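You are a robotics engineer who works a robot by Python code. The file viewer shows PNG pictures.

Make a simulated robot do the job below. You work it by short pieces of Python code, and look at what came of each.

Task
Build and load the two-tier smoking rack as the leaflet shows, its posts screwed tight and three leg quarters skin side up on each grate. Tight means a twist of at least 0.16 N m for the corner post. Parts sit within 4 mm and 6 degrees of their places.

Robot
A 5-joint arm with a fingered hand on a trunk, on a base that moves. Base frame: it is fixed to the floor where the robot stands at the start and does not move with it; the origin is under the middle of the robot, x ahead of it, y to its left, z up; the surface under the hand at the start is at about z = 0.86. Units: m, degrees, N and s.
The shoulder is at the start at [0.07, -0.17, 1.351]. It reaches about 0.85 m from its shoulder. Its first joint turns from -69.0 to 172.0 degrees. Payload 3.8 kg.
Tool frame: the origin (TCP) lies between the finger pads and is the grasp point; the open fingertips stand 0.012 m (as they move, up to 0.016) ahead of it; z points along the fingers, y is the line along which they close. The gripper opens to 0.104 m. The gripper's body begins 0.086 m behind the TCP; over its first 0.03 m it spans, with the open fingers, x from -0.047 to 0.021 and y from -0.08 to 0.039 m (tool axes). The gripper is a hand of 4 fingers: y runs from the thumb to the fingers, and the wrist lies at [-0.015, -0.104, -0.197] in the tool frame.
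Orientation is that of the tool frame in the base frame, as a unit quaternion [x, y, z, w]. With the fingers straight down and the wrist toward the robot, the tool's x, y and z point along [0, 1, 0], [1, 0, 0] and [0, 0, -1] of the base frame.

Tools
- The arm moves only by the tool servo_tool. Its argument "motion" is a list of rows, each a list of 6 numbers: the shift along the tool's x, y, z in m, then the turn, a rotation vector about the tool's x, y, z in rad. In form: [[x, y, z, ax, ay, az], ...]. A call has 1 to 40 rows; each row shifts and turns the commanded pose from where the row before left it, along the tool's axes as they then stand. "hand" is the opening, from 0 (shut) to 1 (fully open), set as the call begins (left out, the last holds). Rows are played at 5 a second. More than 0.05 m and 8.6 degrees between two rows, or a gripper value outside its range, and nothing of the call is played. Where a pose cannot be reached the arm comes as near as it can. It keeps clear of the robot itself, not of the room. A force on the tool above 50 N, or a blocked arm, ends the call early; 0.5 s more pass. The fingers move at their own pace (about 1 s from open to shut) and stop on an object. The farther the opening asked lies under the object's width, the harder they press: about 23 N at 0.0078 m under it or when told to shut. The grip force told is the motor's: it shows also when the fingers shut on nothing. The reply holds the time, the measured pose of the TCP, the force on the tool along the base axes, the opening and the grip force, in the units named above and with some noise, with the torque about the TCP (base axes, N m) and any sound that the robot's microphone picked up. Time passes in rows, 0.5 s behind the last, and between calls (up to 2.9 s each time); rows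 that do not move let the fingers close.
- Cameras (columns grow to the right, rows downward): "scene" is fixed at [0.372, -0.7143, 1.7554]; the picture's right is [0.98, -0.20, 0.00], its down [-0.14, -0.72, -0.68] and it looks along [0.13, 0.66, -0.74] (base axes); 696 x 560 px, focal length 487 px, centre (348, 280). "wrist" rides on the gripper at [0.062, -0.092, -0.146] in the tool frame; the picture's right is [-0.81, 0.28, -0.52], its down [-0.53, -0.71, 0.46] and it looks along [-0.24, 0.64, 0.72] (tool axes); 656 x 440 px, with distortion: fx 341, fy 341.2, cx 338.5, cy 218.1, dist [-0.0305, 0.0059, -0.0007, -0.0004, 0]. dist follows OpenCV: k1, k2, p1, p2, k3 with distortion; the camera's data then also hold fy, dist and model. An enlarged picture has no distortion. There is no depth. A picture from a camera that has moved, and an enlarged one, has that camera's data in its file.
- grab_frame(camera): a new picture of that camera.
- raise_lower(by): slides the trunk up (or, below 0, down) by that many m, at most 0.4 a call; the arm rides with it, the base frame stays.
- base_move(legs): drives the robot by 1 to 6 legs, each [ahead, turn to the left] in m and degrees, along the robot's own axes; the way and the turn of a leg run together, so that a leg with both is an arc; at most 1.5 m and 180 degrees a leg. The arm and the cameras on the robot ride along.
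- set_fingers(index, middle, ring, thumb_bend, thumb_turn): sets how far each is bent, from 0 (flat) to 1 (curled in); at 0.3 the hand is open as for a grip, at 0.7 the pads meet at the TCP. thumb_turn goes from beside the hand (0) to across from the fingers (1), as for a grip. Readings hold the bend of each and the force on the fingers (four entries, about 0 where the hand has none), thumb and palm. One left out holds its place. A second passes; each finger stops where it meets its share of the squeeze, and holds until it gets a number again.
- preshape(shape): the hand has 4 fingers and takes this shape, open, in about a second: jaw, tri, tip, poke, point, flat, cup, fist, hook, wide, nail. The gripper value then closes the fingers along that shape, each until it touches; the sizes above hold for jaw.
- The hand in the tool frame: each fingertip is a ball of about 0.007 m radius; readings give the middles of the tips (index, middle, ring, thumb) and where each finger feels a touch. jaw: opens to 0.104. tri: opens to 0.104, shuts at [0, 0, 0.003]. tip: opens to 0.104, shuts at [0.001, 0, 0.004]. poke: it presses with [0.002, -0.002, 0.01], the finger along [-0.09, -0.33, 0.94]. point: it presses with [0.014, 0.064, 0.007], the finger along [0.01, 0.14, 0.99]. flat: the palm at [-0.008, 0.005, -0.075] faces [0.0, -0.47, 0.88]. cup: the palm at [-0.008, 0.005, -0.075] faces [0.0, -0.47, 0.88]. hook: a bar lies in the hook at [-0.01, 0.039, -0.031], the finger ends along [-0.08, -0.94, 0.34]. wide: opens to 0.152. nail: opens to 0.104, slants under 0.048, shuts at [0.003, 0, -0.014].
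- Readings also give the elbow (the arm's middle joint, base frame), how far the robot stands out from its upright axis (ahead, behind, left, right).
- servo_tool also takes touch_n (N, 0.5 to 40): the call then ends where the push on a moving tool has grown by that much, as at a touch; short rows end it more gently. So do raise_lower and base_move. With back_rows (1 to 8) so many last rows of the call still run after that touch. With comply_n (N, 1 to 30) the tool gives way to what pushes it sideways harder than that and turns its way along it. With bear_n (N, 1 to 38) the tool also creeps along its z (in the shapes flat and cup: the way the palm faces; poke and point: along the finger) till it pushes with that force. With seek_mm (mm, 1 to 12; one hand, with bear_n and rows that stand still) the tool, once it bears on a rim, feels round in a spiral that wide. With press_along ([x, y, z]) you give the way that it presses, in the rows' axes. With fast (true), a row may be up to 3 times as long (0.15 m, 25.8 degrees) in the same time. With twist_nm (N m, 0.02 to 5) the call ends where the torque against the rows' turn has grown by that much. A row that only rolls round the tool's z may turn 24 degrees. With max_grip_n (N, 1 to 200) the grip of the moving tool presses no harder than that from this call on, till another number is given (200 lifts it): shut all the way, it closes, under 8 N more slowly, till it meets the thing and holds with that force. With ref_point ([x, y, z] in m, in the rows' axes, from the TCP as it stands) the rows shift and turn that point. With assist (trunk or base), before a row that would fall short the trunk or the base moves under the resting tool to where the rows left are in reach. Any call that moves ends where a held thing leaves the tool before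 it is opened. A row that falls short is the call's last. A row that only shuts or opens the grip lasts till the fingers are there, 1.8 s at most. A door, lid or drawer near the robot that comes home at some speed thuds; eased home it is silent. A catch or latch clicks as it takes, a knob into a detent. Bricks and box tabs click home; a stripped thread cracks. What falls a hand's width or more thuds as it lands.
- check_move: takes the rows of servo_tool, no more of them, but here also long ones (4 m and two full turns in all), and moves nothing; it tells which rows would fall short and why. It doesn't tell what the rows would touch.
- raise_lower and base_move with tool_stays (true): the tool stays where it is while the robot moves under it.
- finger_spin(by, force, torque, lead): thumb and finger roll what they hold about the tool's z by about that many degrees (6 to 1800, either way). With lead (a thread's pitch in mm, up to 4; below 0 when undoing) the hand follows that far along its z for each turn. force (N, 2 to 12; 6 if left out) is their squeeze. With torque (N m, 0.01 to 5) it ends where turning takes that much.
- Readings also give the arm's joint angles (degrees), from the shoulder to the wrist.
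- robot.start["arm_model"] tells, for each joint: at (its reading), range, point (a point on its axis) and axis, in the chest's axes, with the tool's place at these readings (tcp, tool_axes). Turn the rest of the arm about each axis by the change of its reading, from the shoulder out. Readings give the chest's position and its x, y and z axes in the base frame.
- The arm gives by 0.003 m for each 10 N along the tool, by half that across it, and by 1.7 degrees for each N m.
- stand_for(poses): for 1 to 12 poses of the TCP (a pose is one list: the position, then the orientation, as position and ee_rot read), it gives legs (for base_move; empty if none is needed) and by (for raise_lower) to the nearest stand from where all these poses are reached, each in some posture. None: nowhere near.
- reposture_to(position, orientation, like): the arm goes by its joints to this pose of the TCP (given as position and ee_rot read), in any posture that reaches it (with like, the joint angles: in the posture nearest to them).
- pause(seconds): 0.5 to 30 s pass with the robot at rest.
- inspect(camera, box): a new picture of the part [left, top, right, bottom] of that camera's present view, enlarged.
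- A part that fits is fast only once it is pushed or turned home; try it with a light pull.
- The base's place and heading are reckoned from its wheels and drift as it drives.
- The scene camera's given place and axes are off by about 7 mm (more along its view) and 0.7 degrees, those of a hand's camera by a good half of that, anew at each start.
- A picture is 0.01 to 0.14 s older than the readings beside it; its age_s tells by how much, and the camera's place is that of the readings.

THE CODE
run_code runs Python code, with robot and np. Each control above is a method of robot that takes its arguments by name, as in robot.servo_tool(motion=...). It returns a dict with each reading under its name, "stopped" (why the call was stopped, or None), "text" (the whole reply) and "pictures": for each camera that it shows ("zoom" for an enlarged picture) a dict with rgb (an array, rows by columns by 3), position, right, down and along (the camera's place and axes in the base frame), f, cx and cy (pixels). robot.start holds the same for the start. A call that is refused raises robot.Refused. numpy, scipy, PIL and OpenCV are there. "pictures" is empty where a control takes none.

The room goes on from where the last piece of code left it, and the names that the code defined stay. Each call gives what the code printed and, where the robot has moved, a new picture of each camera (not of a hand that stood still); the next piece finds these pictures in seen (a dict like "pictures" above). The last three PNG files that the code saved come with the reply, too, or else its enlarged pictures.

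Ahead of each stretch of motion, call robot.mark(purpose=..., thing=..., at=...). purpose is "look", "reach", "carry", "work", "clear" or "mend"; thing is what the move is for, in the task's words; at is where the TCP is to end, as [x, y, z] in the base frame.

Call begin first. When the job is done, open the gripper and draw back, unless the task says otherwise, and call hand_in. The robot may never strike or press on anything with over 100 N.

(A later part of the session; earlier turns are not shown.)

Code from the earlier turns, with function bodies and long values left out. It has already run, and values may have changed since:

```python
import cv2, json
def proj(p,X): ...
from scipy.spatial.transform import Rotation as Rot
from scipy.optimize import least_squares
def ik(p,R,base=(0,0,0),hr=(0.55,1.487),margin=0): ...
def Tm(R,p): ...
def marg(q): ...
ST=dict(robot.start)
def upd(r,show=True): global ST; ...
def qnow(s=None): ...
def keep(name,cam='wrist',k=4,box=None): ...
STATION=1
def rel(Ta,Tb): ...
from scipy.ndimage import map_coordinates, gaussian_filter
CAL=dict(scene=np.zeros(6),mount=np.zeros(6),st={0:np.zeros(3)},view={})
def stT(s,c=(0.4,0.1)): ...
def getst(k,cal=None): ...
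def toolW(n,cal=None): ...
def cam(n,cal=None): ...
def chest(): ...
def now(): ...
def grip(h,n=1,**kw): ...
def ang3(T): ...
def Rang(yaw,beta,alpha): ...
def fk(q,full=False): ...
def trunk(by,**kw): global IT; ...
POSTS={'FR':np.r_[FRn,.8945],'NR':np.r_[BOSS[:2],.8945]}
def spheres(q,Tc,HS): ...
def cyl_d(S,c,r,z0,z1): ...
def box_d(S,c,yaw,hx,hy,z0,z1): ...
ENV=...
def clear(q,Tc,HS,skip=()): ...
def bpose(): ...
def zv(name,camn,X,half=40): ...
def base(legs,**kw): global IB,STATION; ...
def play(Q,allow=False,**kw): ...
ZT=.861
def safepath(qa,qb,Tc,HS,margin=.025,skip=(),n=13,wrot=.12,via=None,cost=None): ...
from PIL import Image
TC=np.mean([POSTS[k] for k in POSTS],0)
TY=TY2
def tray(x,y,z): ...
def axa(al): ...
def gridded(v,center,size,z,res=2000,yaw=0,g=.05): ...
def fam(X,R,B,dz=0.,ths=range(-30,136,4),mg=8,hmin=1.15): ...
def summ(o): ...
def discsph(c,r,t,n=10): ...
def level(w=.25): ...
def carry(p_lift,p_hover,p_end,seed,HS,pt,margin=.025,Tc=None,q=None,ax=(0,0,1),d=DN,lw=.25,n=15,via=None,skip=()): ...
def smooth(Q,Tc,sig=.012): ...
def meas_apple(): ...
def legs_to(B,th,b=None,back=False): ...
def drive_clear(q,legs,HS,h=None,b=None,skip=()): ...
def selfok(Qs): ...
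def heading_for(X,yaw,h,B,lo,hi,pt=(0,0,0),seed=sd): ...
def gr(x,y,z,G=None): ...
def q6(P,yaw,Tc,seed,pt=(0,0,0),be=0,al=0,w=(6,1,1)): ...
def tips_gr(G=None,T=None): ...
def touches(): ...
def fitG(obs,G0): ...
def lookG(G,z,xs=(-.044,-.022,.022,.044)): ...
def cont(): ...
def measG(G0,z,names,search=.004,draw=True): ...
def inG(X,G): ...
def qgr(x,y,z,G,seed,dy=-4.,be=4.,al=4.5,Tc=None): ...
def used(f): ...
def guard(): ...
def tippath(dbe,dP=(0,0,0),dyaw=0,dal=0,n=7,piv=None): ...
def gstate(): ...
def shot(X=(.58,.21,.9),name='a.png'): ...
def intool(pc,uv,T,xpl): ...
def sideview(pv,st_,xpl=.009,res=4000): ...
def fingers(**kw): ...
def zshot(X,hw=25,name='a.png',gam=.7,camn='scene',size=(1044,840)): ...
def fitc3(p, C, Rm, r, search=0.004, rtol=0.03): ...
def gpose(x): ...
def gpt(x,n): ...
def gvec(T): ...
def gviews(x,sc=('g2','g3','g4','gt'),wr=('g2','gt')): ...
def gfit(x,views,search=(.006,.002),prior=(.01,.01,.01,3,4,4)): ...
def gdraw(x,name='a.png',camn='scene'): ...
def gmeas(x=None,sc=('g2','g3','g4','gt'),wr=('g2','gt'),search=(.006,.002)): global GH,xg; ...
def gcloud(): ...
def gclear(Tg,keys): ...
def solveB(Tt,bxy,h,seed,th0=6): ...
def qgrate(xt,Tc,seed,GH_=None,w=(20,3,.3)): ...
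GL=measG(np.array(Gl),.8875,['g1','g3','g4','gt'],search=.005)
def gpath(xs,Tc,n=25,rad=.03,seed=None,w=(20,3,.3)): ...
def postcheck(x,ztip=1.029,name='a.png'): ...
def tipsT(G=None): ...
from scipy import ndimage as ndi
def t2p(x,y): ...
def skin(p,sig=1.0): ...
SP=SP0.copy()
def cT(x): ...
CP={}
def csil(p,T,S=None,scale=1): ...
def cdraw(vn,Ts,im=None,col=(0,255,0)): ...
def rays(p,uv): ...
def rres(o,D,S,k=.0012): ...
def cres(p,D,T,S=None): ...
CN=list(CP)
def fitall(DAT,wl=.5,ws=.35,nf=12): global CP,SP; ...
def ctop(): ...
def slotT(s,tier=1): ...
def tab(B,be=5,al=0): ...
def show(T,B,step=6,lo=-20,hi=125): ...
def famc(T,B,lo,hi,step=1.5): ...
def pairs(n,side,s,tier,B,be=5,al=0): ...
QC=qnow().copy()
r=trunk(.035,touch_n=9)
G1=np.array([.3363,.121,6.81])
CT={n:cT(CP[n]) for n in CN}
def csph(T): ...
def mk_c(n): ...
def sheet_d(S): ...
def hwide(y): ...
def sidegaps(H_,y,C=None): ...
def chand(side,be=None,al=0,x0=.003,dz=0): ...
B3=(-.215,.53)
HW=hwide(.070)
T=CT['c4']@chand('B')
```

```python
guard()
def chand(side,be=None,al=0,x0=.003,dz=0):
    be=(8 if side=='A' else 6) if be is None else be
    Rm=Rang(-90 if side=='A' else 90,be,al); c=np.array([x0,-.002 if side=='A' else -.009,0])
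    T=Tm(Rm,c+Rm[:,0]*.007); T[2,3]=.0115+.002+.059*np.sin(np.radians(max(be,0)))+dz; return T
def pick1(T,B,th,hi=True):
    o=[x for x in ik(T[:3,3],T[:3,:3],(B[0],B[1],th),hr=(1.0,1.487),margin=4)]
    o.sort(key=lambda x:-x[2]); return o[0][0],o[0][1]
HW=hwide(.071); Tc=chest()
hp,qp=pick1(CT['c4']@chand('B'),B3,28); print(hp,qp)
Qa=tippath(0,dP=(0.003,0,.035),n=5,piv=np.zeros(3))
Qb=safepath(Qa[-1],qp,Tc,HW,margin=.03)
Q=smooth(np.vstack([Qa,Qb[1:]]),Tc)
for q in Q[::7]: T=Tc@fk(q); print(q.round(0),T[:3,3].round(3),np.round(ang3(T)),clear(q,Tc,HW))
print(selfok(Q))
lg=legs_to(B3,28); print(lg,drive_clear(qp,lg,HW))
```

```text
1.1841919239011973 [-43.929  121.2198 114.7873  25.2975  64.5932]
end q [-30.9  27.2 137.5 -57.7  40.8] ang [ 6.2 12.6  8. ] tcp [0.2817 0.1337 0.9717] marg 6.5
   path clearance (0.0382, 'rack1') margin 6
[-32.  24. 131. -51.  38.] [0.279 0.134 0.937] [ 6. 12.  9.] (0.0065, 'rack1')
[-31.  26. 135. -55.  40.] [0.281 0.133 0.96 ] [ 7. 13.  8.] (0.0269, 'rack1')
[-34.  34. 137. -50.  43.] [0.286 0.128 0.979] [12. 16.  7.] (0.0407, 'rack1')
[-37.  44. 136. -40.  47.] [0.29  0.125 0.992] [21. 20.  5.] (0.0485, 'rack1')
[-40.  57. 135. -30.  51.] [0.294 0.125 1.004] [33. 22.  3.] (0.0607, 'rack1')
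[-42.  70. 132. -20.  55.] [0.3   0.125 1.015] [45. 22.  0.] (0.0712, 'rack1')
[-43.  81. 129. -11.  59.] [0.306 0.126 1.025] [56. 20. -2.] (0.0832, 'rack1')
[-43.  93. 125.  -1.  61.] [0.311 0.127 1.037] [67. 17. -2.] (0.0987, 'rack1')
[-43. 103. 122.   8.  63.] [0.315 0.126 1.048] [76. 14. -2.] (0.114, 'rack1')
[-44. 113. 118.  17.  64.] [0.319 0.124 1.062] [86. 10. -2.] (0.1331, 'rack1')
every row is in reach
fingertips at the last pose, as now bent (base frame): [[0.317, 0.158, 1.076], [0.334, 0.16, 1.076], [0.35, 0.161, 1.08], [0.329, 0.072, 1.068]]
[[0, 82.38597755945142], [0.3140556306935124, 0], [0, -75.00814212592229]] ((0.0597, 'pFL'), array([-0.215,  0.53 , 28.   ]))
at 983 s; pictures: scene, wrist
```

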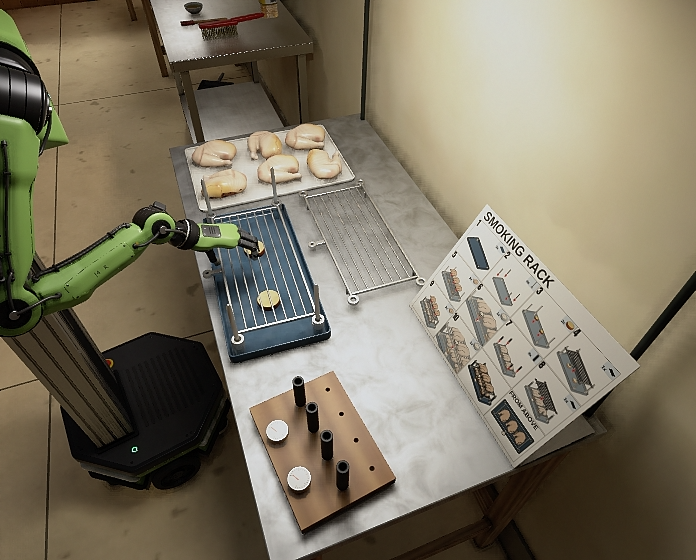

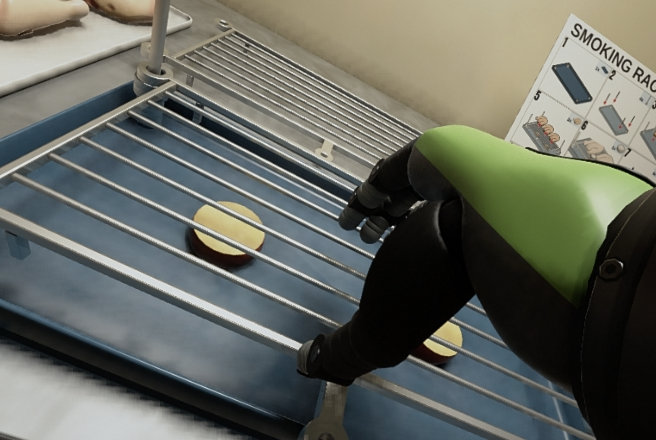

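```python
guard()
Tg=CT['c4']@chand('B')
robot.mark(purpose='reach',thing='leg quarter',at=Tg[:3,3].tolist())
r=play(Q,step=.035,ang=7.5,hand=.84,free=False)
r=base(lg)
print(now()[:3,3],np.round(ang3(now()),1),Tg[:3,3],np.round(ang3(Tg),1))
keep('wc','wrist',2)
Image.fromarray(cdraw('wc',list(CT.values()))).save('a.png')
```

```text
t 986.8 stop None p [0.3271, 0.1171, 1.0754] yaw 94.0 zax [-0.008  0.104 -0.995] F [-0.6, 0.0, -0.2] Tq [-0.03, -0.04, -0.05] w 0.1274 g 0.1 q [-44.2, 121.1, 0.0, 115.5, 0.0, 24.4, 64.4] chest [-0.128, 0.2234, 1.3783]
   rows 14 now [0.3188 0.124  1.0747] err [-3.5 -1.2 -1.8 -1.2 -0.4 -1. ] []
t 995.9 stop None p [0.2685, 0.5118, 1.0757] yaw 105.5 zax [-0.028  0.099 -0.995] F [0.1, 0.2, 0.6] Tq [0.0, 0.03, -0.01] w 0.1274 g 0.1 q [-44.3, 121.0, 0.0, 115.5, 0.0, 24.2, 64.2] chest [-0.1993, 0.5249, 1.3794]
   base [-0.2114  0.5261 32.2556] []
[0.2557 0.5189 1.0744] [106.3   5.9  -0.1] [0.2536 0.488  0.8837] [102.1   6.    0. ]
at 996 s; pictures: scene, wrist, a.png
```

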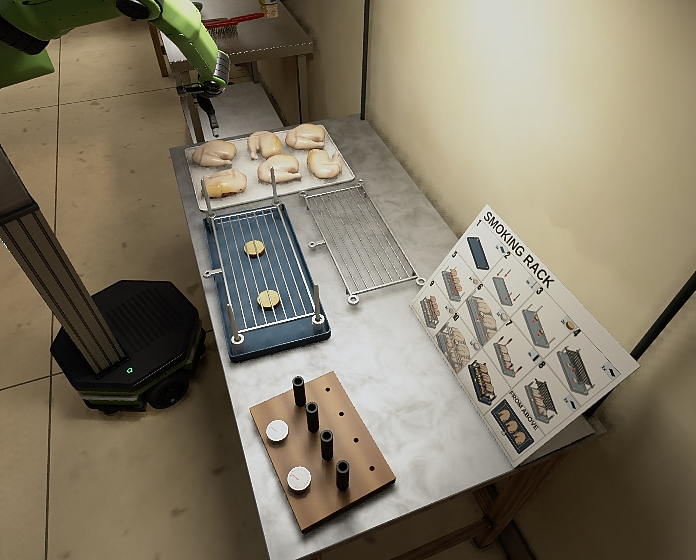

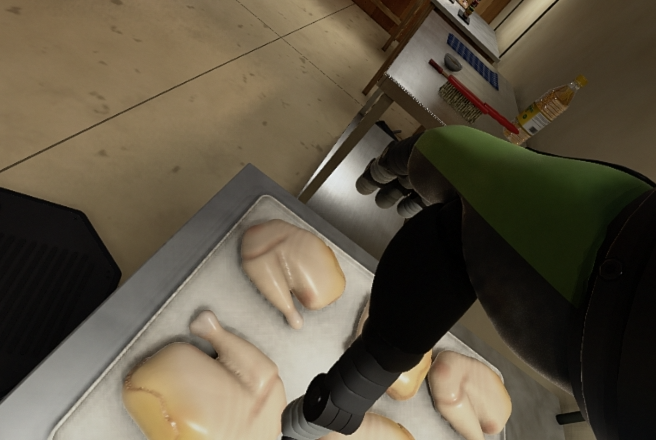

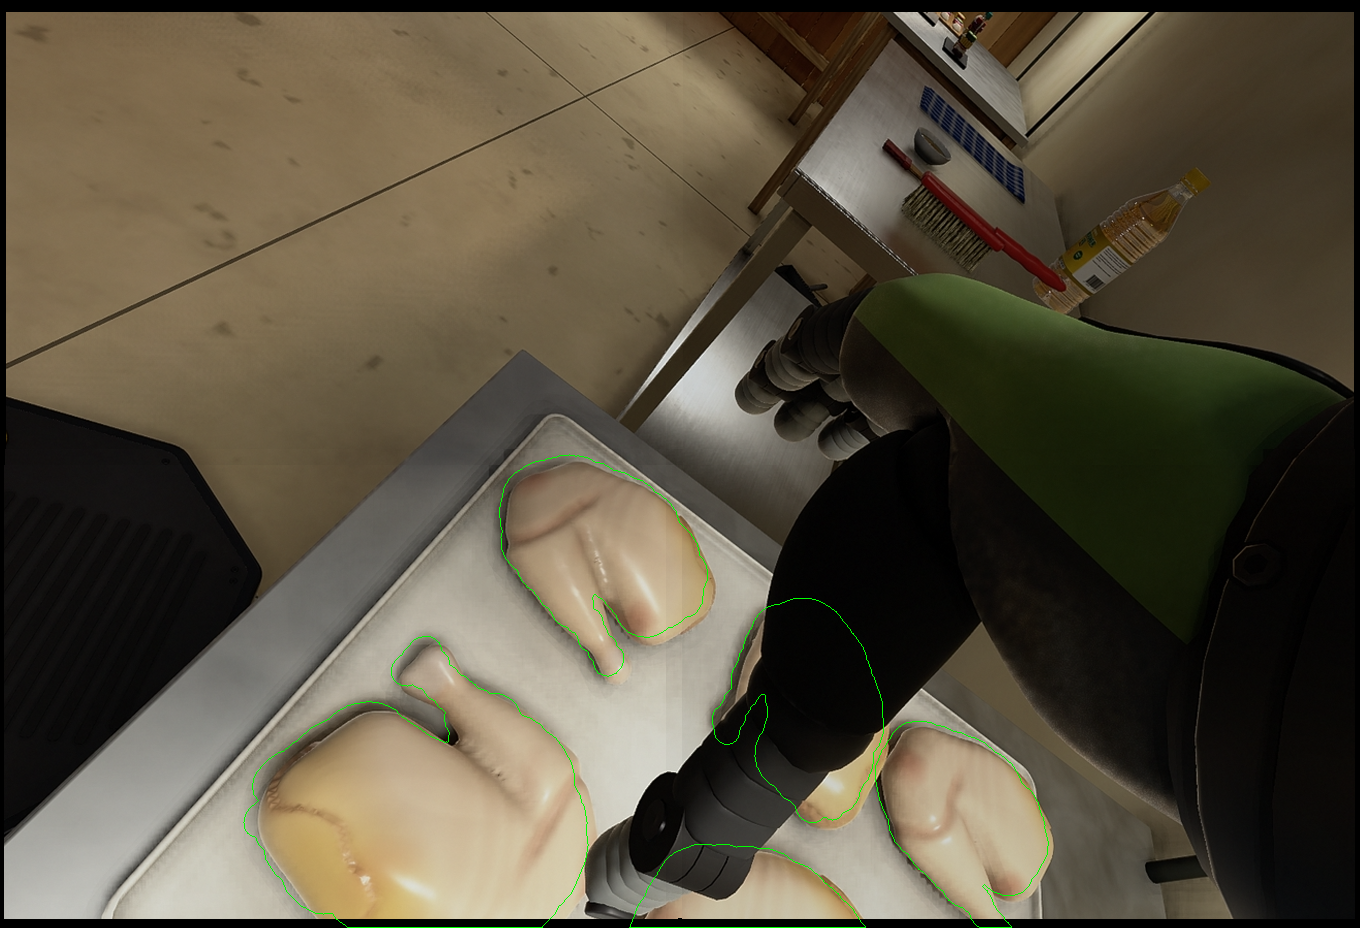

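```python
def handnow(pad=.004):
    y=(ST['fingertips'][1][1]-ST['fingertips'][3][1])/2; S=hwide(y)[:-2].copy(); S=np.vstack([S,[.006,-.048,-.075,.022],[0,-.03,-.085,.026]]); S[:,3]+=pad; return S
def cedges(vn,T,w=.005,others=(),occ=True,step=.003):
    p=cam(vn); o=np.array(p['position']); pxm=p['f']/max(.05,(T[:3,3]-o)@p['along']); m=csil(p,T)
    cs_=cv2.findContours(m,cv2.RETR_EXTERNAL,cv2.CHAIN_APPROX_NONE)[0]
    if not cs_: return np.zeros((0,2))
    c=max(cs_,key=len)[:,0].astype(float); c=ndi.gaussian_filter1d(c,max(1.5,.0015*pxm),axis=0,mode='wrap'); t=np.roll(c,-2,0)-np.roll(c,2,0); nrm=np.c_[-t[:,1],t[:,0]]; nrm/=np.linalg.norm(nrm,axis=1)[:,None]+1e-9
    if map_coordinates(m.astype(float),((c+3*nrm)[:,::-1]).T,order=1).mean()>.5: nrm=-nrm
    k=max(1,int(step*pxm)); c=c[::k]; nrm=nrm[::k]; bad=np.zeros_like(m)
    if occ:
        Tw=toolW(vn) if p['cam']=='wrist' else now(); bad|=csil(p,Tw,handnow() if p['cam']=='scene' else handnow()[:-9+0*1].copy() if False else handnow(.003)[[i for i in range(len(handnow())) if np.linalg.norm(handnow()[i,:3]-[.062,-.092,-.146])>handnow()[i,3]+.03]])
        if p['cam']=='scene': bad|=csil(p,np.eye(4),spheres(qnow(),chest(),np.array([[.062,-.092,-.146,.03]])))
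        for P in POSTS.values(): bad|=csil(p,np.eye(4),np.array([[P[0],P[1],z,.007] for z in np.arange(.91,1.03,.005)]))
    for To in others:
        if np.linalg.norm(To[:3,3]-o)<np.linalg.norm(T[:3,3]-o): bad|=cv2.dilate(csil(p,To),np.ones((7,7),np.uint8))
    H_,W_=m.shape; f=np.sqrt(ndi.gaussian_filter(p['rgb'].astype(np.float32),(max(.8,pxm*.00025),)*2+(0,))+3); dark=p['rgb'].max(2)<3; bad|=cv2.dilate(dark.astype(np.uint8),np.ones((5,5),np.uint8))
    s=np.arange(-(w+.002),w+.00201,.00025); P=c[:,None,:]+nrm[:,None,:]*s[None,:,None]*pxm; out=[]
    tg=np.c_[nrm[:,1],-nrm[:,0]][:,None,:]*.0008*pxm
    pr=sum(np.stack([map_coordinates(f[...,ch],[Pq[...,1],Pq[...,0]],order=1,mode='nearest') for ch in range(3)],-1) for Pq in(P,P+tg,P-tg))/3
    bd=map_coordinates(bad,[P[...,1],P[...,0]],order=0,cval=1)
    for i in range(len(c)):
        if bd[i,6:-6].any(): continue
        g=np.linalg.norm(pr[i,4:]-pr[i,:-4],axis=1); ch=pr[i,:,0]-pr[i,:,2]; j=np.arange(8,len(s)-8)
        reg=np.array([ch[a-7:a-1].mean()-ch[a+2:a+8].mean() for a in j]); sc=(np.minimum(g[j-2],2.5)+1.5*np.clip(reg,-.5,1))*np.exp(-.35*(s[j]/w)**2)
        a=j[sc.argmax()]
        if sc.max()>.5 and ch[a-7:a-2].mean()>.7:
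            lo=max(a-3,2); a=lo+np.argmax(g[lo-2:a+2]); out.append(P[i,a])
    return np.array(out).reshape(-1,2)
def cregister(vn,names,ws=(.008,.004,.002),dz=False):
    for w in ws:
        p=cam(vn); E={n:cedges(vn,CT[n],w,[CT[k] for k in CT if k!=n]) for n in names}; c=chest()[:2,3]
        def f(x):
            M=stT(x[:3],c); M[2,3]+=x[3]; Mi=np.linalg.inv(M)
            return np.r_[np.concatenate([cres(p,rays(p,E[n]),Mi@CT[n]) for n in names if len(E[n])])*1e3/np.sqrt(3),x/[.004,.004,.012,.002 if dz else .0003]]
        s=least_squares(f,np.zeros(4),x_scale=.001,loss='soft_l1',f_scale=.5); x=s.x
        M=stT(x[:3],c)@stT(getst(STATION)); th=np.arctan2(M[1,0],M[0,0]); c0=np.array([.4,.1,0,1]); CAL['st'][STATION]=np.r_[(M@c0-c0)[:2],th]
        print('   reg',(x*[1e3,1e3,57.3,1e3]).round(2),'n',len(s.fun)-4,'med',np.median(np.abs(s.fun[:-4])*1.73).round(2))
    im=cdraw(vn,[CT[n] for n in names])
    for e in E.values():
        for u in e: cv2.circle(im,(int(round(u[0])),int(round(u[1]))),2,(255,0,0),-1)
    Image.fromarray(im).save('a.png'); print('   base',np.round(bpose(),4))
cregister('wc',['c1','c3','c4','c5'],dz=True)
```

```text
reg [-5.67 -0.3  -0.09  2.39] n 295 med 0.68
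   reg [-0.43  0.05 -0.04  2.85] n 307 med 0.56
   reg [-0.12 -0.27  0.01  2.99] n 312 med 0.5
   base [-0.2177  0.5255 32.129 ]
at 996 s; pictures: a.png
```

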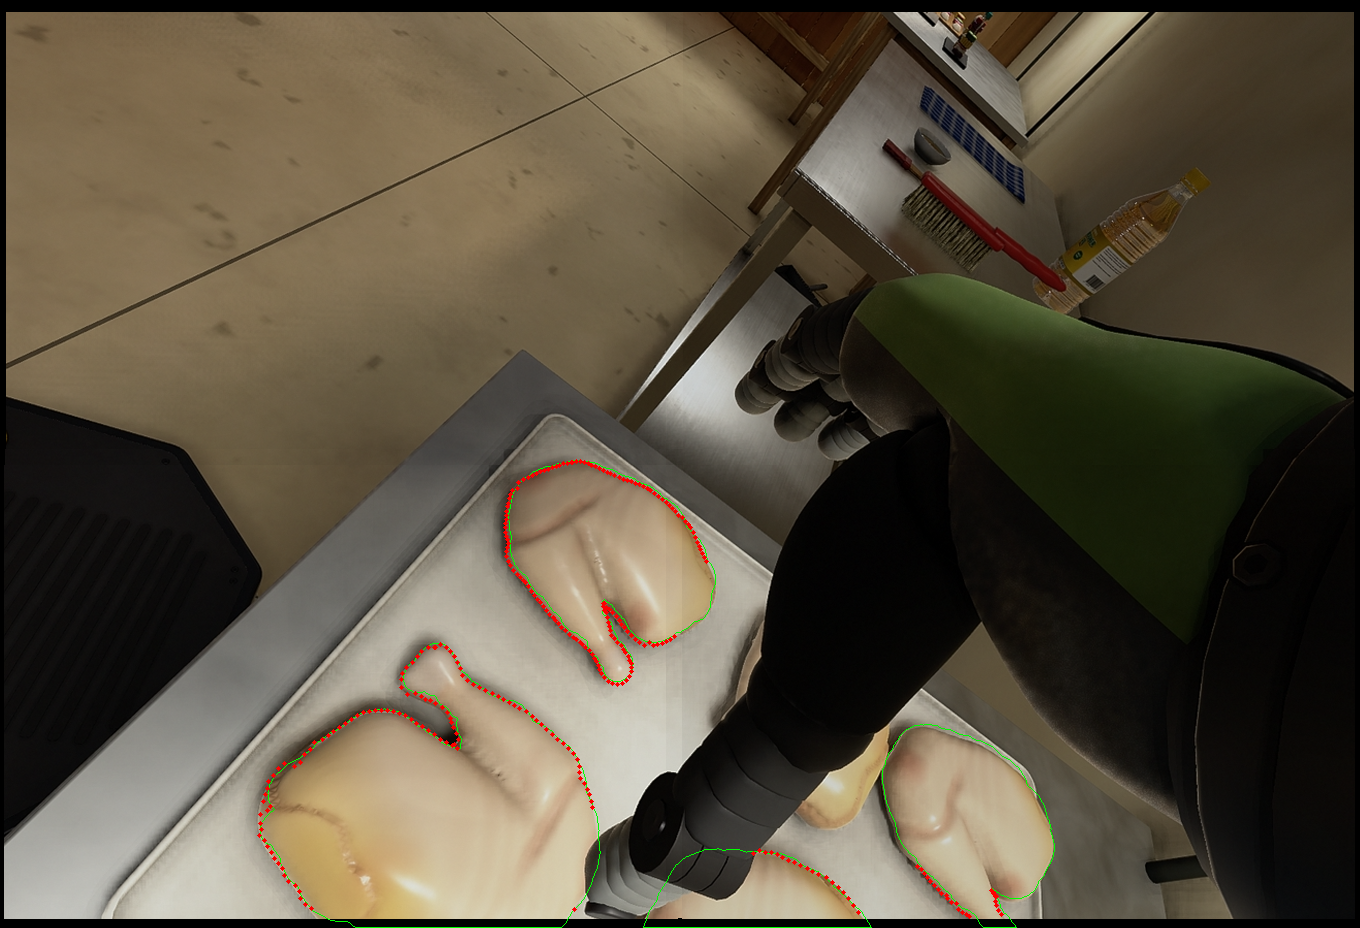

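```python
guard()
def solve_h(T,seed,Tc=None):
    Tc=chest() if Tc is None else Tc
    def f(y):
        M=Tc.copy(); M[2,3]=y[5]; return rel(M@fk(y[:5]),T)*[1e3,1e3,1e3,200,200,200]
    s=least_squares(f,np.r_[seed,T[2,3]-fk(np.array(seed))[2,3]]); return s.x[5],s.x[:5]
def jline(qb,n=12): return QC+(np.array(qb)-QC)*np.linspace(0,1,n)[:,None]
def herr(T): d=now()[:3,3]-T[:3,3]; return (d*1e3).round(1),np.round(np.array(ang3(now()))-ang3(T),1)
def descend_clear(q,h0,h1,HS,skip=()):
    out=[]
    for h in np.linspace(h0,h1,12): M=chest().copy(); M[2,3]=h; out.append(clear(q,M,HS,skip))
    return min(out)
Tg=CT['c4']@chand('B',dz=-.002); hp,qp=solve_h(Tg,QC); print(hp,qp,marg(qp),descend_clear(qp,chest()[2,3],hp,HW,('c4','sheet','table')))
robot.mark(purpose='reach',thing='leg quarter',at=Tg[:3,3].tolist())
r=play(jline(qp),step=.03,ang=5,free=False); print(herr(Tg))
e_=herr(Tg)[0]
if np.abs(e_[:2]).max()<4:
    r=trunk(Tg[2,3]+.045-now()[2,3]); print(herr(Tg))
    keep('wc','wrist',2); cregister('wc',['c1','c4'],ws=(.003,.002),dz=True); print(herr(Tg))
```

```text
1.2254426457454535 [-49.3619 115.0267 112.2458  22.7755  59.8903] 16.638098898530764 (0.0181, 'pNL')
t 996.9 stop None p [0.2668, 0.4825, 1.0307] yaw 101.7 zax [-0.021  0.102 -0.995] F [0.0, 0.0, 0.1] Tq [-0.02, -0.01, -0.02] w 0.1274 g 0.0 q [-49.8, 114.7, 0.0, 112.9, 0.0, 22.0, 59.2] chest [-0.1984, 0.5253, 1.3776]
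   rows 3 now [0.25   0.4885 1.0312] err [-3.5 -0.9 -3.4 -0.3  0.8  4.1] []
(array([ -3.6,   0.5, 149.5]), array([ 0.2, -0. , -0.1]))
t 998.6 stop None p [0.2663, 0.4806, 0.9275] yaw 101.1 zax [-0.02   0.1   -0.995] F [-0.2, -0.3, -0.7] Tq [0.01, -0.03, 0.0] w 0.1274 g 0.1 q [-49.8, 114.6, 0.0, 113.0, 0.0, 21.6, 59.5] chest [-0.2009, 0.5251, 1.2743]
   trunk []
(array([-4.5,  0.3, 45.3]), array([-0.2, -0.1, -0. ]))
   reg [-0.73  0.48  0.02  0.55] n 180 med 0.5
   reg [ 0.01 -0.    0.02  0.44] n 179 med 0.51
   base [-0.2187  0.5263 32.2219]
(array([-5.2,  1.2, 45.3]), array([-0.2, -0.1, -0. ]))
at 999 s; pictures: scene, wrist, a.png
```

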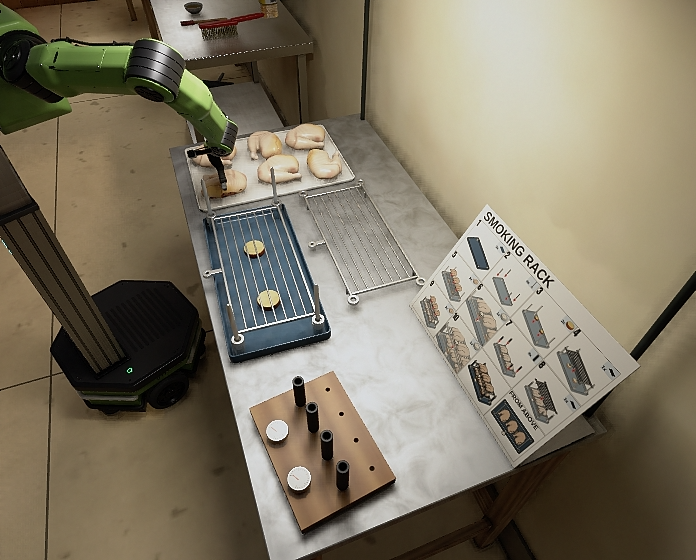

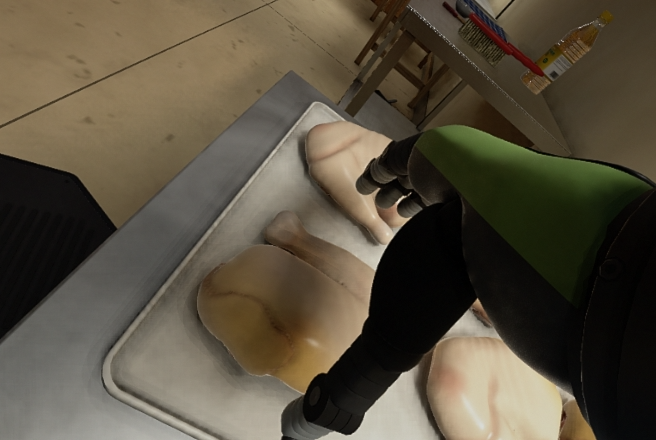

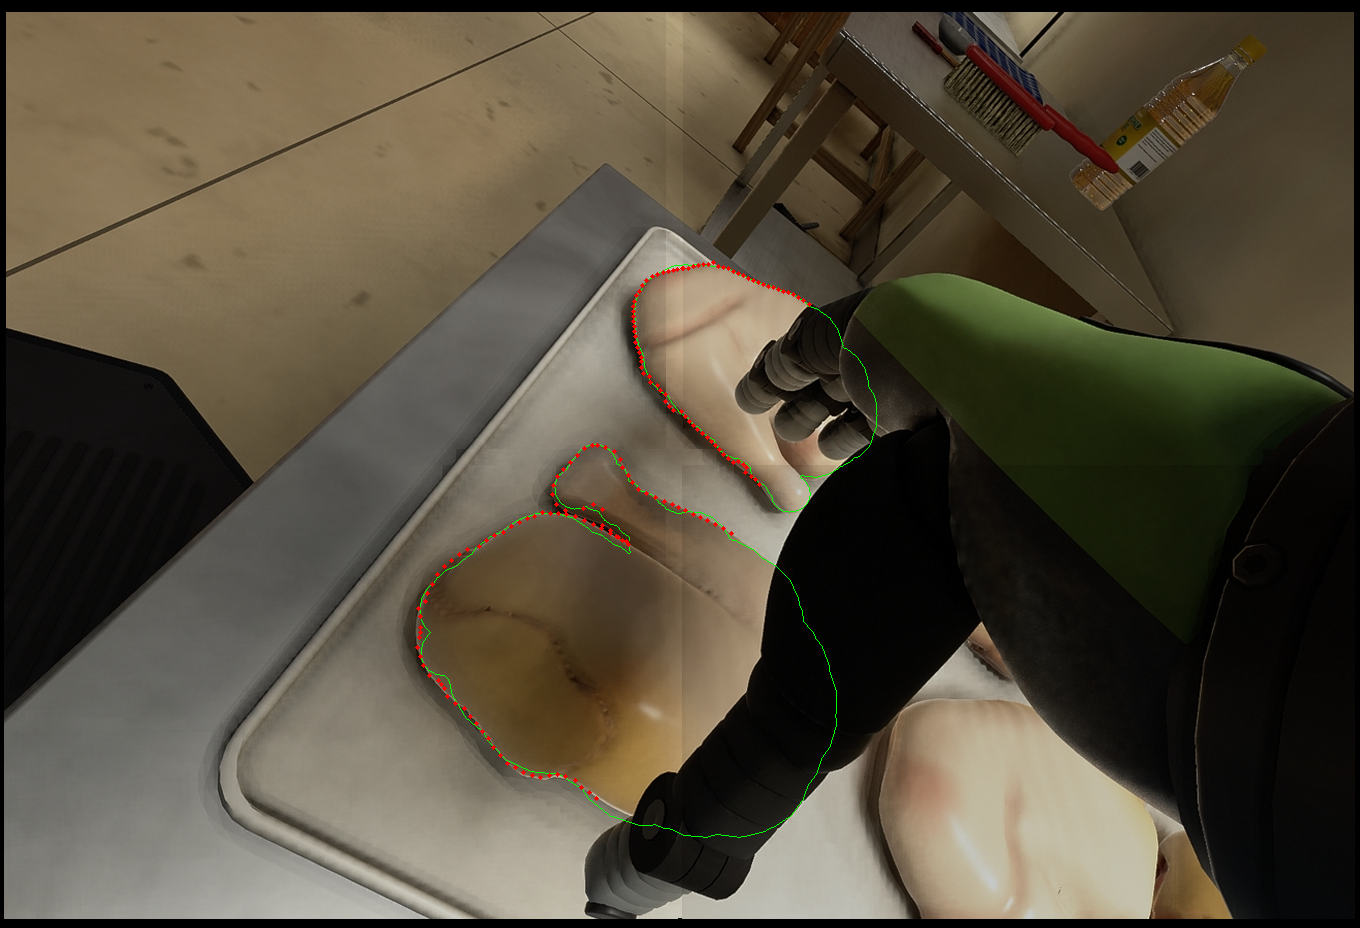

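```python
guard()
r=trunk(Tg[2,3]-now()[2,3],touch_n=5); print(herr(Tg),r['stopped'])
r=grip(.55,n=1,max_grip_n=16); gstate()
print(herr(Tg)); Hc=np.linalg.inv(CT['c4'])@now(); print([(Hc@np.r_[t,1])[:3].round(4).tolist() for t in ST['fingertips']])
zshot(now()[:3,3],40,'a.png')
```

```text
t 1001.9 stop None p [0.2656, 0.482, 0.882] yaw 101.1 zax [-0.02   0.102 -0.995] F [-1.3, -0.1, -0.3] Tq [-0.01, 0.0, 0.02] w 0.1274 g 0.1 q [-49.8, 114.5, 0.0, 112.9, 0.0, 21.7, 59.4] chest [-0.2005, 0.5254, 1.2286]
   trunk []
(array([-5.1,  0.9, -0.6]), array([-0.2, -0. , -0.1])) None
t 1003.2 stop None p [0.2655, 0.4816, 0.8824] yaw 101.0 zax [-0.02   0.1   -0.995] F [0.4, -2.3, 3.8] Tq [-0.03, 0.01, 0.0] w 0.0984 g 15.8 q [-49.8, 114.5, 0.0, 113.0, 0.0, 21.5, 59.4] chest [-0.2006, 0.5254, 1.2309]
    [9.3, 4.0, 3.1, 0.0, 18.1, 0.0] [[0.0055, 0.0583, 0.0031], [-0.0109, 0.057, 0.0035], [-0.0276, 0.0568, 0.0], [-0.0001, -0.0571, 0.0025]] ['mean force: [-0.2, -0.33, 1.56]', 'touch: [[0.0057, 0.0525, -0.0019], [-0.0115, 0.0522, 0.0038], [-0.0269, 0.0515, 0.0009], [0.0002, -0.0501, -0.0072]]']
   ff [9.3, 4.0, 3.1, 0.0, 18.1, 0.0] bend [0.31, 0.32, 0.33, 0.33, 0.97] cont [[0.2, -5.8, -5.0], [-0.6, -4.8, 0.3], [0.7, -5.3, 0.9], [0.3, 7.0, -9.7]] F [-0.2, -0.33, 1.56] Tq [-0.03, 0.01, 0.0] ang [101.9   5.9  -0.2]
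(array([-5.4,  1.1,  0.5]), array([-0.2, -0.1, -0.2]))
[[-0.0143, 0.0516, 0.0211], [0.0021, 0.0502, 0.0206], [0.0188, 0.0496, 0.0241], [-0.0092, -0.0633, 0.0098]]
at 1003 s; pictures: scene, wrist, a.png
```

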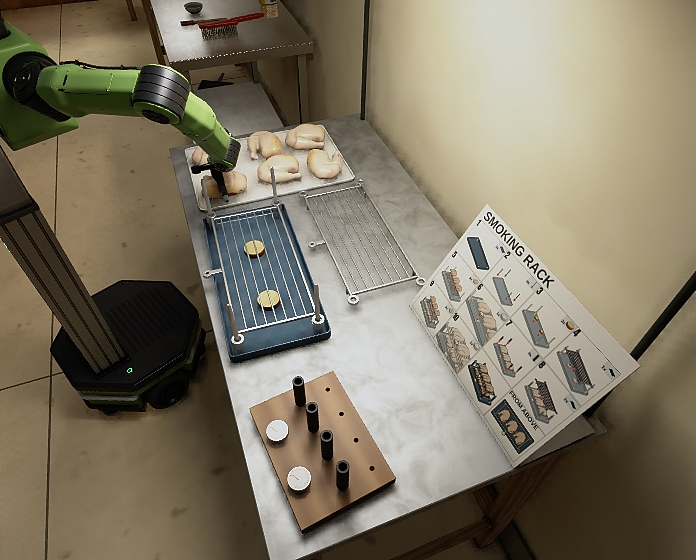

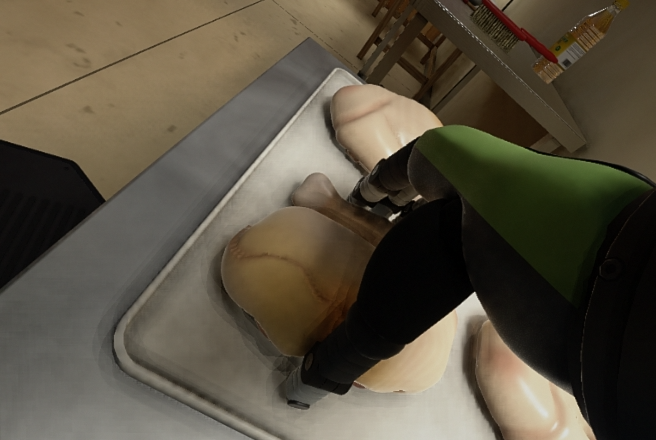

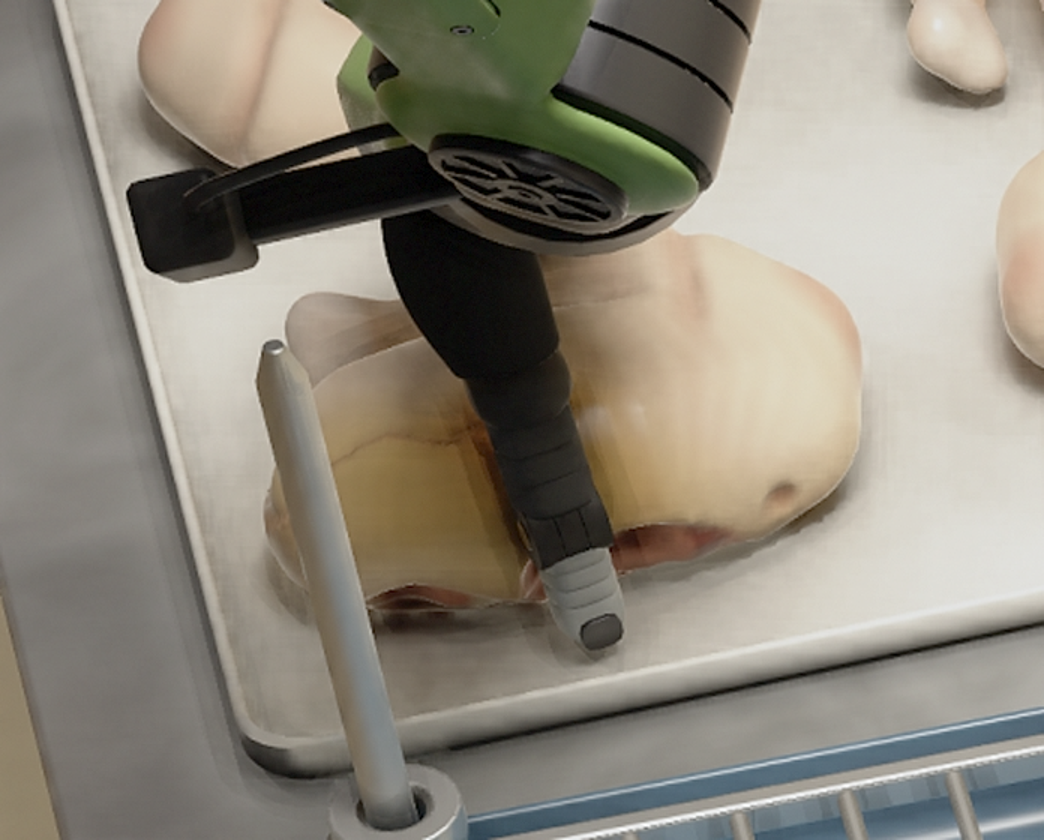

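```python
guard()
CH_=np.linalg.inv(now())@CT['c4']
robot.mark(purpose='carry',thing='leg quarter',at=(slotT('L')@np.linalg.inv(CH_))[:3,3].tolist())
r=trunk(.03); gstate(); print(r['force'])
def cvec(T): e=Rot.from_matrix(T[:3,:3]).as_euler('ZYX',degrees=True); return np.r_[T[0,3],T[1,3],e[0],T[2,3],e[1],e[2]]
def cviews(T,wrist=True):
    zv('cs','scene',T[:3,3]+[0,0,.025]); vs=['cs']
    if wrist: keep('cw','wrist',2); vs.append('cw')
    return vs
def cfit(T,vs,ws=(.006,.003,.002),prior=(.006,.006,4,.004,4,4),others=(),name='a.png'):
    x0=cvec(T); x=x0.copy()
    for w in ws:
        E=[(cam(v),cedges(v,cT(x),w,others)) for v in vs]
        f=lambda y:np.r_[np.concatenate([cres(p,rays(p,e),cT(y)) for p,e in E if len(e)])*1e3/np.sqrt(3),(y-x0)/prior]
        s=least_squares(f,x,x_scale=[.001,.001,1,.001,1,1],loss='soft_l1',f_scale=.5); x=s.x
    print('   chicken',x.round(4),'moved',((x-x0)*[1e3,1e3,1,1e3,1,1]).round(1),'n',[len(e) for p,e in E],'med',np.median(np.abs(s.fun[:-6])*1.73).round(2))
    ims=[]
    for v,(p,e) in zip(vs,E):
        im=cdraw(v,[cT(x)])
        for u in e: cv2.circle(im,(int(round(u[0])),int(round(u[1]))),2,(255,0,0),-1)
        u=proj(p,cT(x)[:3,3]+[0,0,.025])[0]; k=700/(p['f']/np.linalg.norm(cT(x)[:3,3]-p['position'])*.22)
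        ims.append(cv2.warpAffine(im,np.array([[k,0,350-k*u[0]],[0,k,300-k*u[1]]]),(700,600)))
    Image.fromarray(np.hstack(ims)).save(name); return cT(x)
Tn=now()@CH_; Tn=cfit(Tn,cviews(Tn))
```

```text
t 1004.6 stop the held thing left the tool; the commanded pose is now the measured one p [0.2667, 0.4815, 0.9122] yaw 101.3 zax [-0.022  0.102 -0.995] F [-0.5, -1.1, 0.7] Tq [-0.02, 0.03, -0.01] w 0.0815 g 7.7 q [-49.9, 114.5, 0.0, 112.8, 0.0, 21.9, 59.4] chest [-0.2005, 0.5253, 1.2599]
   trunk ['stopped: the held thing left the tool; the commanded pose is now the measured one']
   ff [0.1, 0.0, 0.0, 0.0, 0.1, 0.0] bend [0.4, 0.38, 0.38, 0.4, 0.99] cont None F [-0.2, -0.33, 1.56] Tq [-0.02, 0.03, -0.01] ang [102.    6.    0.1]
[-0.5, -1.1, 0.7]
   chicken [0.2547 0.4987 9.632  0.8875 2.0996 2.2571] moved [-0.4  1.7 -2.6 -6.4  1.9  2.2] n [37, 56] med 0.76
at 1005 s; pictures: scene, wrist, a.png
```

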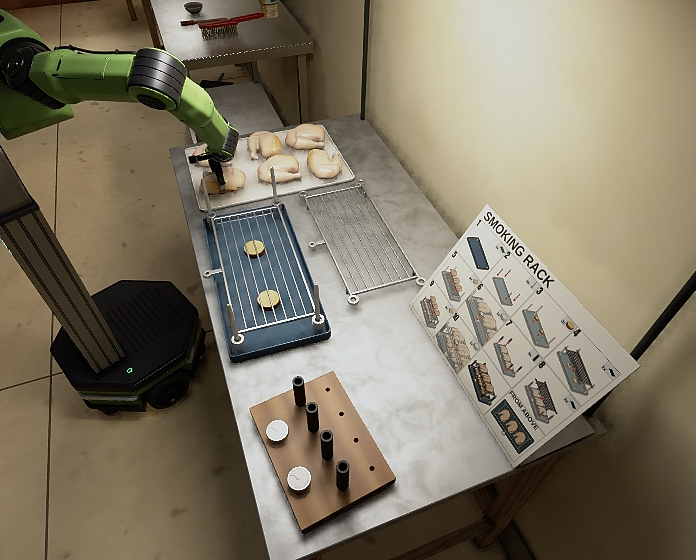

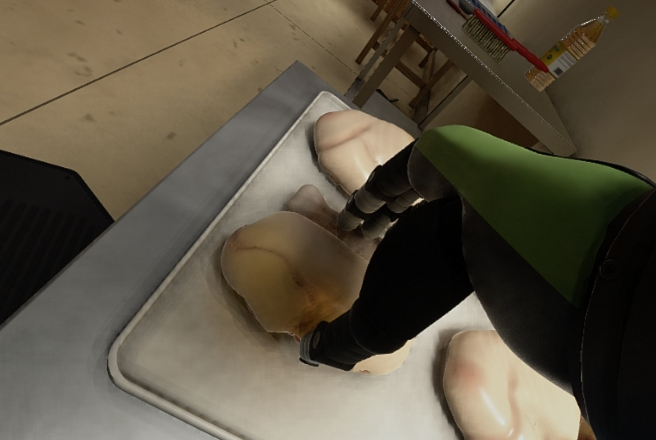

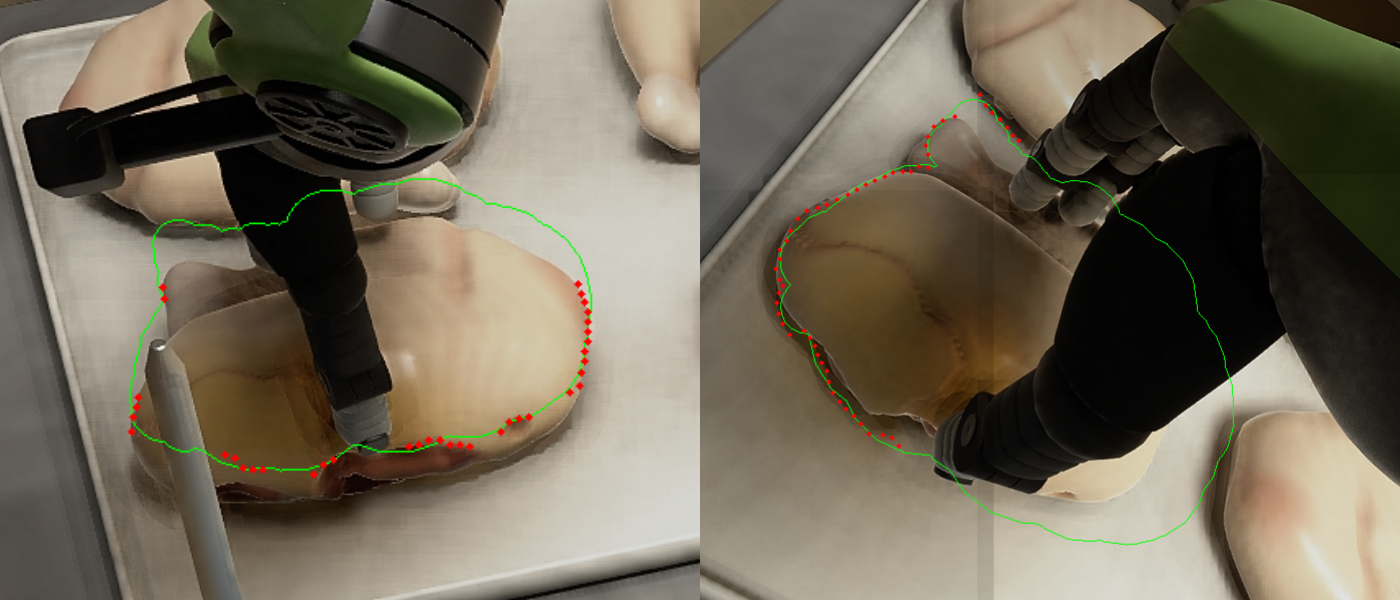

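```python
QC=qnow().copy()
r=upd(robot.pause(seconds=.5)); gstate()
Tn=cfit(CT['c4'],cviews(CT['c4']),ws=(.010,.006,.003,.002),prior=(.01,.01,6,.002,4,4))
zshot(now()[:3,3]-[0,0,.03],40,'b.png')
```

```text
t 1005.1 stop None p [0.2669, 0.4814, 0.9122] yaw 101.1 zax [-0.02   0.102 -0.995] F [-1.0, 0.1, -0.1] Tq [0.04, -0.02, 0.03] w 0.0838 g 0.0 q [-49.9, 114.4, 0.0, 112.8, 0.0, 21.9, 59.4] chest [-0.2004, 0.5252, 1.2599]
   ff [0.0, 0.1, 0.0, 0.1, 0.0, 0.0] bend [0.38, 0.38, 0.38, 0.38, 0.99] cont None F [-0.03, -0.1, 0.31] Tq [0.04, -0.02, 0.03] ang [101.9   6.    0.1]
   chicken [ 0.2522  0.5116  7.3715  0.8651 -1.7295  5.9966] moved [-3.4 13.9 -4.8  1.1 -1.7  6. ] n [75, 71] med 0.51
at 1005 s; pictures: scene, wrist, a.png, b.png
```

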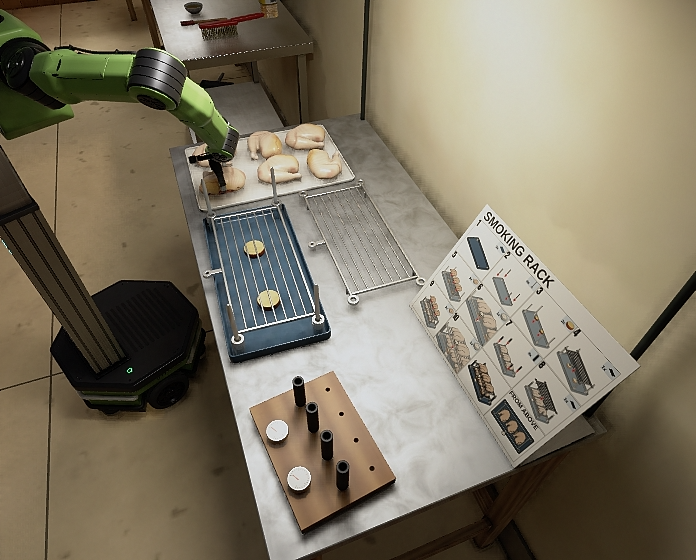

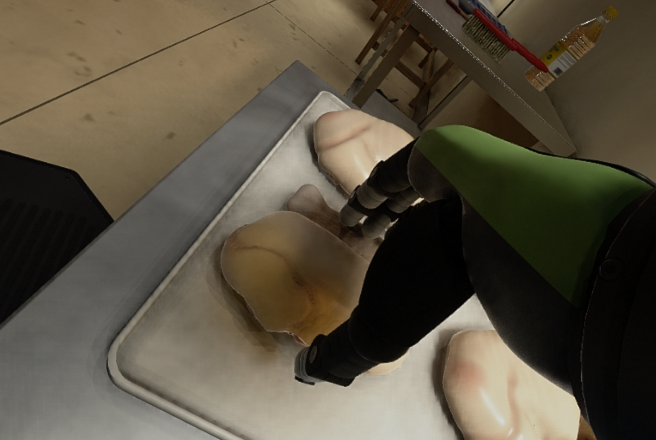

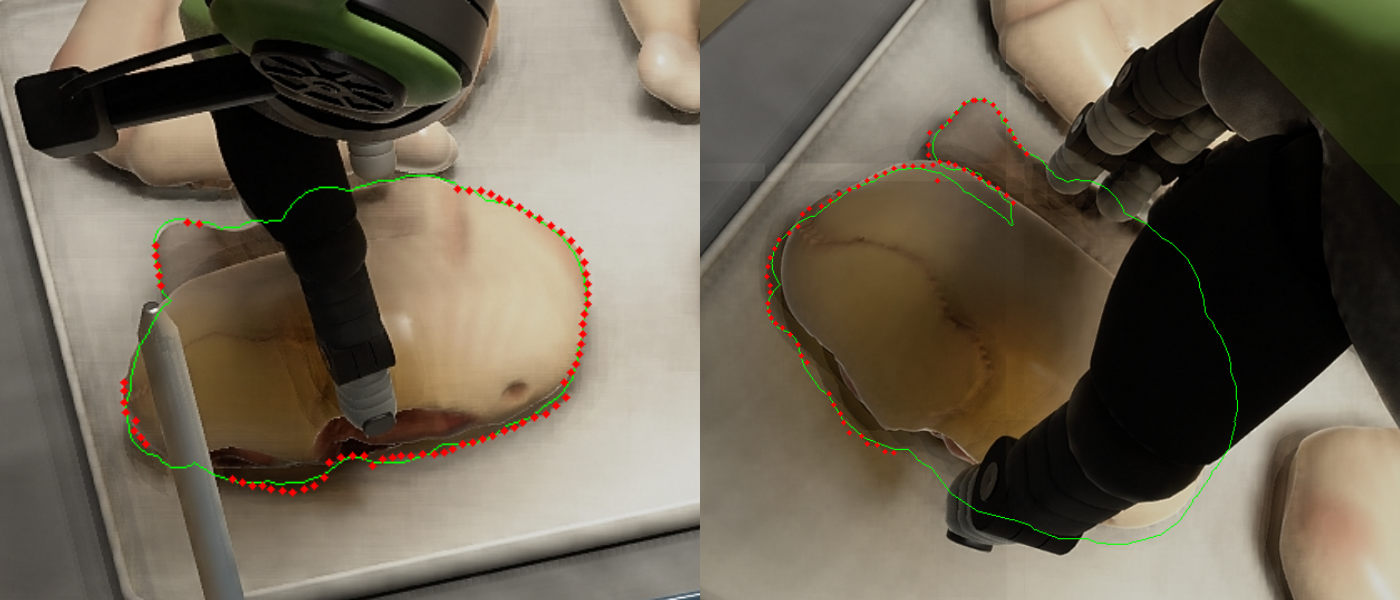

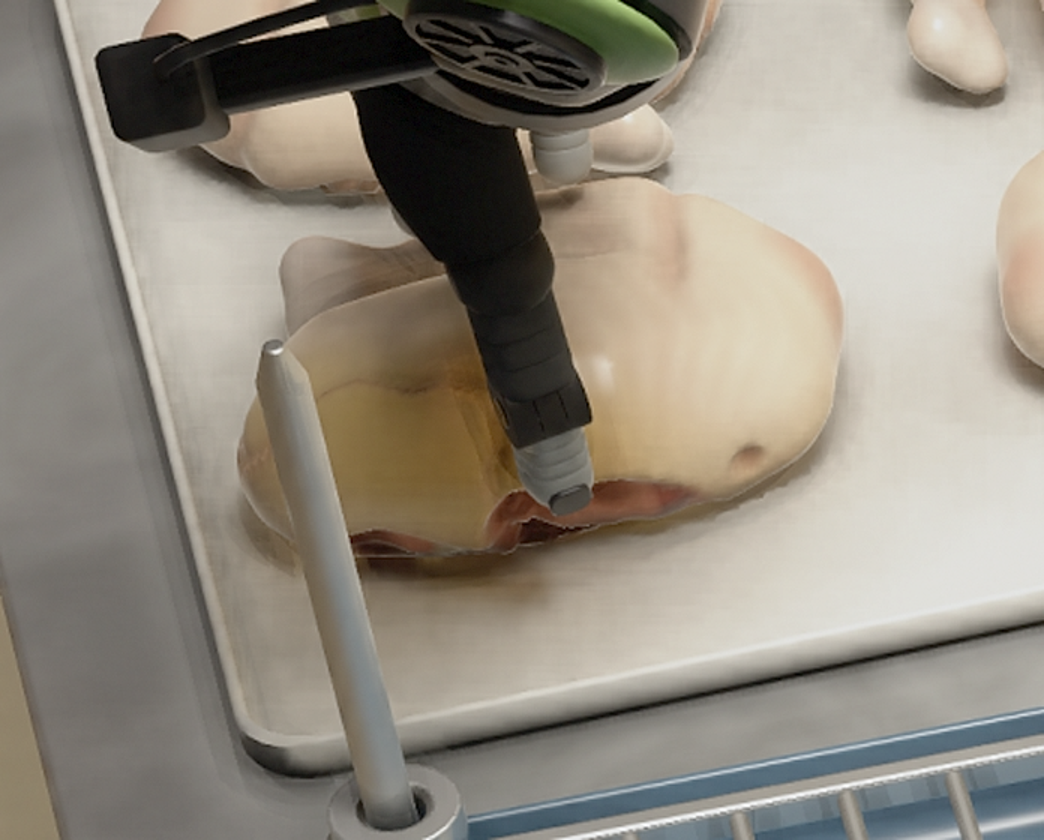

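```python
def cedges(vn,T,w=.005,others=(),occ=True,step=.003):
    p=cam(vn); o=np.array(p['position']); pxm=p['f']/max(.05,(T[:3,3]-o)@p['along']); m=csil(p,T)
    cs_=cv2.findContours(m,cv2.RETR_EXTERNAL,cv2.CHAIN_APPROX_NONE)[0]
    if not cs_: return np.zeros((0,2))
    c=max(cs_,key=len)[:,0].astype(float); c=ndi.gaussian_filter1d(c,max(1.5,.0015*pxm),axis=0,mode='wrap'); t=np.roll(c,-2,0)-np.roll(c,2,0); nrm=np.c_[-t[:,1],t[:,0]]; nrm/=np.linalg.norm(nrm,axis=1)[:,None]+1e-9
    if map_coordinates(m.astype(float),((c+3*nrm)[:,::-1]).T,order=1).mean()>.5: nrm=-nrm
    k=max(1,int(step*pxm)); c=c[::k]; nrm=nrm[::k]; bad=np.zeros_like(m)
    if occ:
        Hs=handnow(.003)
        if p['cam']=='wrist': Hs=Hs[np.linalg.norm(Hs[:,:3]-[.062,-.092,-.146],axis=1)>Hs[:,3]+.03]; bad|=csil(p,toolW(vn),Hs)
        else: bad|=csil(p,now(),Hs); bad|=csil(p,np.eye(4),spheres(qnow(),chest(),np.array([[.062,-.092,-.146,.025],[.04,-.09,-.155,.018],[.02,-.09,-.16,.018]])))
        for P in POSTS.values(): bad|=csil(p,np.eye(4),np.array([[P[0],P[1],z,RPOST if z<1 else .007] for z in np.arange(.91,1.03,.005)]))
    for To in others:
        if np.linalg.norm(To[:3,3]-o)<np.linalg.norm(T[:3,3]-o): bad|=cv2.dilate(csil(p,To),np.ones((7,7),np.uint8))
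    f=np.sqrt(ndi.gaussian_filter(p['rgb'].astype(np.float32),(.7,.7,0))+3); dark=p['rgb'].max(2)<3; bad|=cv2.dilate(dark.astype(np.uint8),np.ones((5,5),np.uint8))
    nw=int(w*pxm)+1; s=np.arange(-nw-6,nw+7.); P=c[:,None,:]+nrm[:,None,:]*s[None,:,None]; out=[]; tg=np.c_[nrm[:,1],-nrm[:,0]][:,None,:]*1.5
    pr=sum(np.stack([map_coordinates(f[...,ch],[Pq[...,1],Pq[...,0]],order=1,mode='nearest') for ch in range(3)],-1) for Pq in(P,P+tg,P-tg))/3
    bd=map_coordinates(bad,[P[...,1],P[...,0]],order=0,cval=1)
    for i in range(len(c)):
        if bd[i,6:-6].any(): continue
        d=np.gradient(pr[i],axis=0); g=np.linalg.norm(d-ndi.median_filter(d,(11,1),mode='nearest'),axis=1); ch=pr[i,:,0]-pr[i,:,2]; j=np.arange(6,len(s)-6)
        reg=np.array([ch[a-6:a-1].mean()-ch[a+2:a+7].mean() for a in j]); ins=np.array([ch[a-6:a-2].mean() for a in j])
        sc=np.minimum(g[j],.8)*(1+np.clip(reg,-.7,1))*(ins>.7)*np.exp(-.35*(s[j]/nw)**2); a=j[sc.argmax()]
        if sc.max()>.22: a=a-2+np.argmax(g[a-2:a+3]); out.append(P[i,a])
    return np.array(out).reshape(-1,2)
RPOST=.007
REST=(.01,.01,6,.0004,.3,.3)
Tn=cfit(cT([.2515,.515,8]),['cs','cw'],ws=(.006,.004,.002),prior=REST)
```

```text
chicken [0.252  0.5144 8.1123 0.864  0.0604 0.0131] moved [ 0.5 -0.6  0.1  0.   0.1  0. ] n [75, 64] med 0.48
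at 1005 s; pictures: a.png
```

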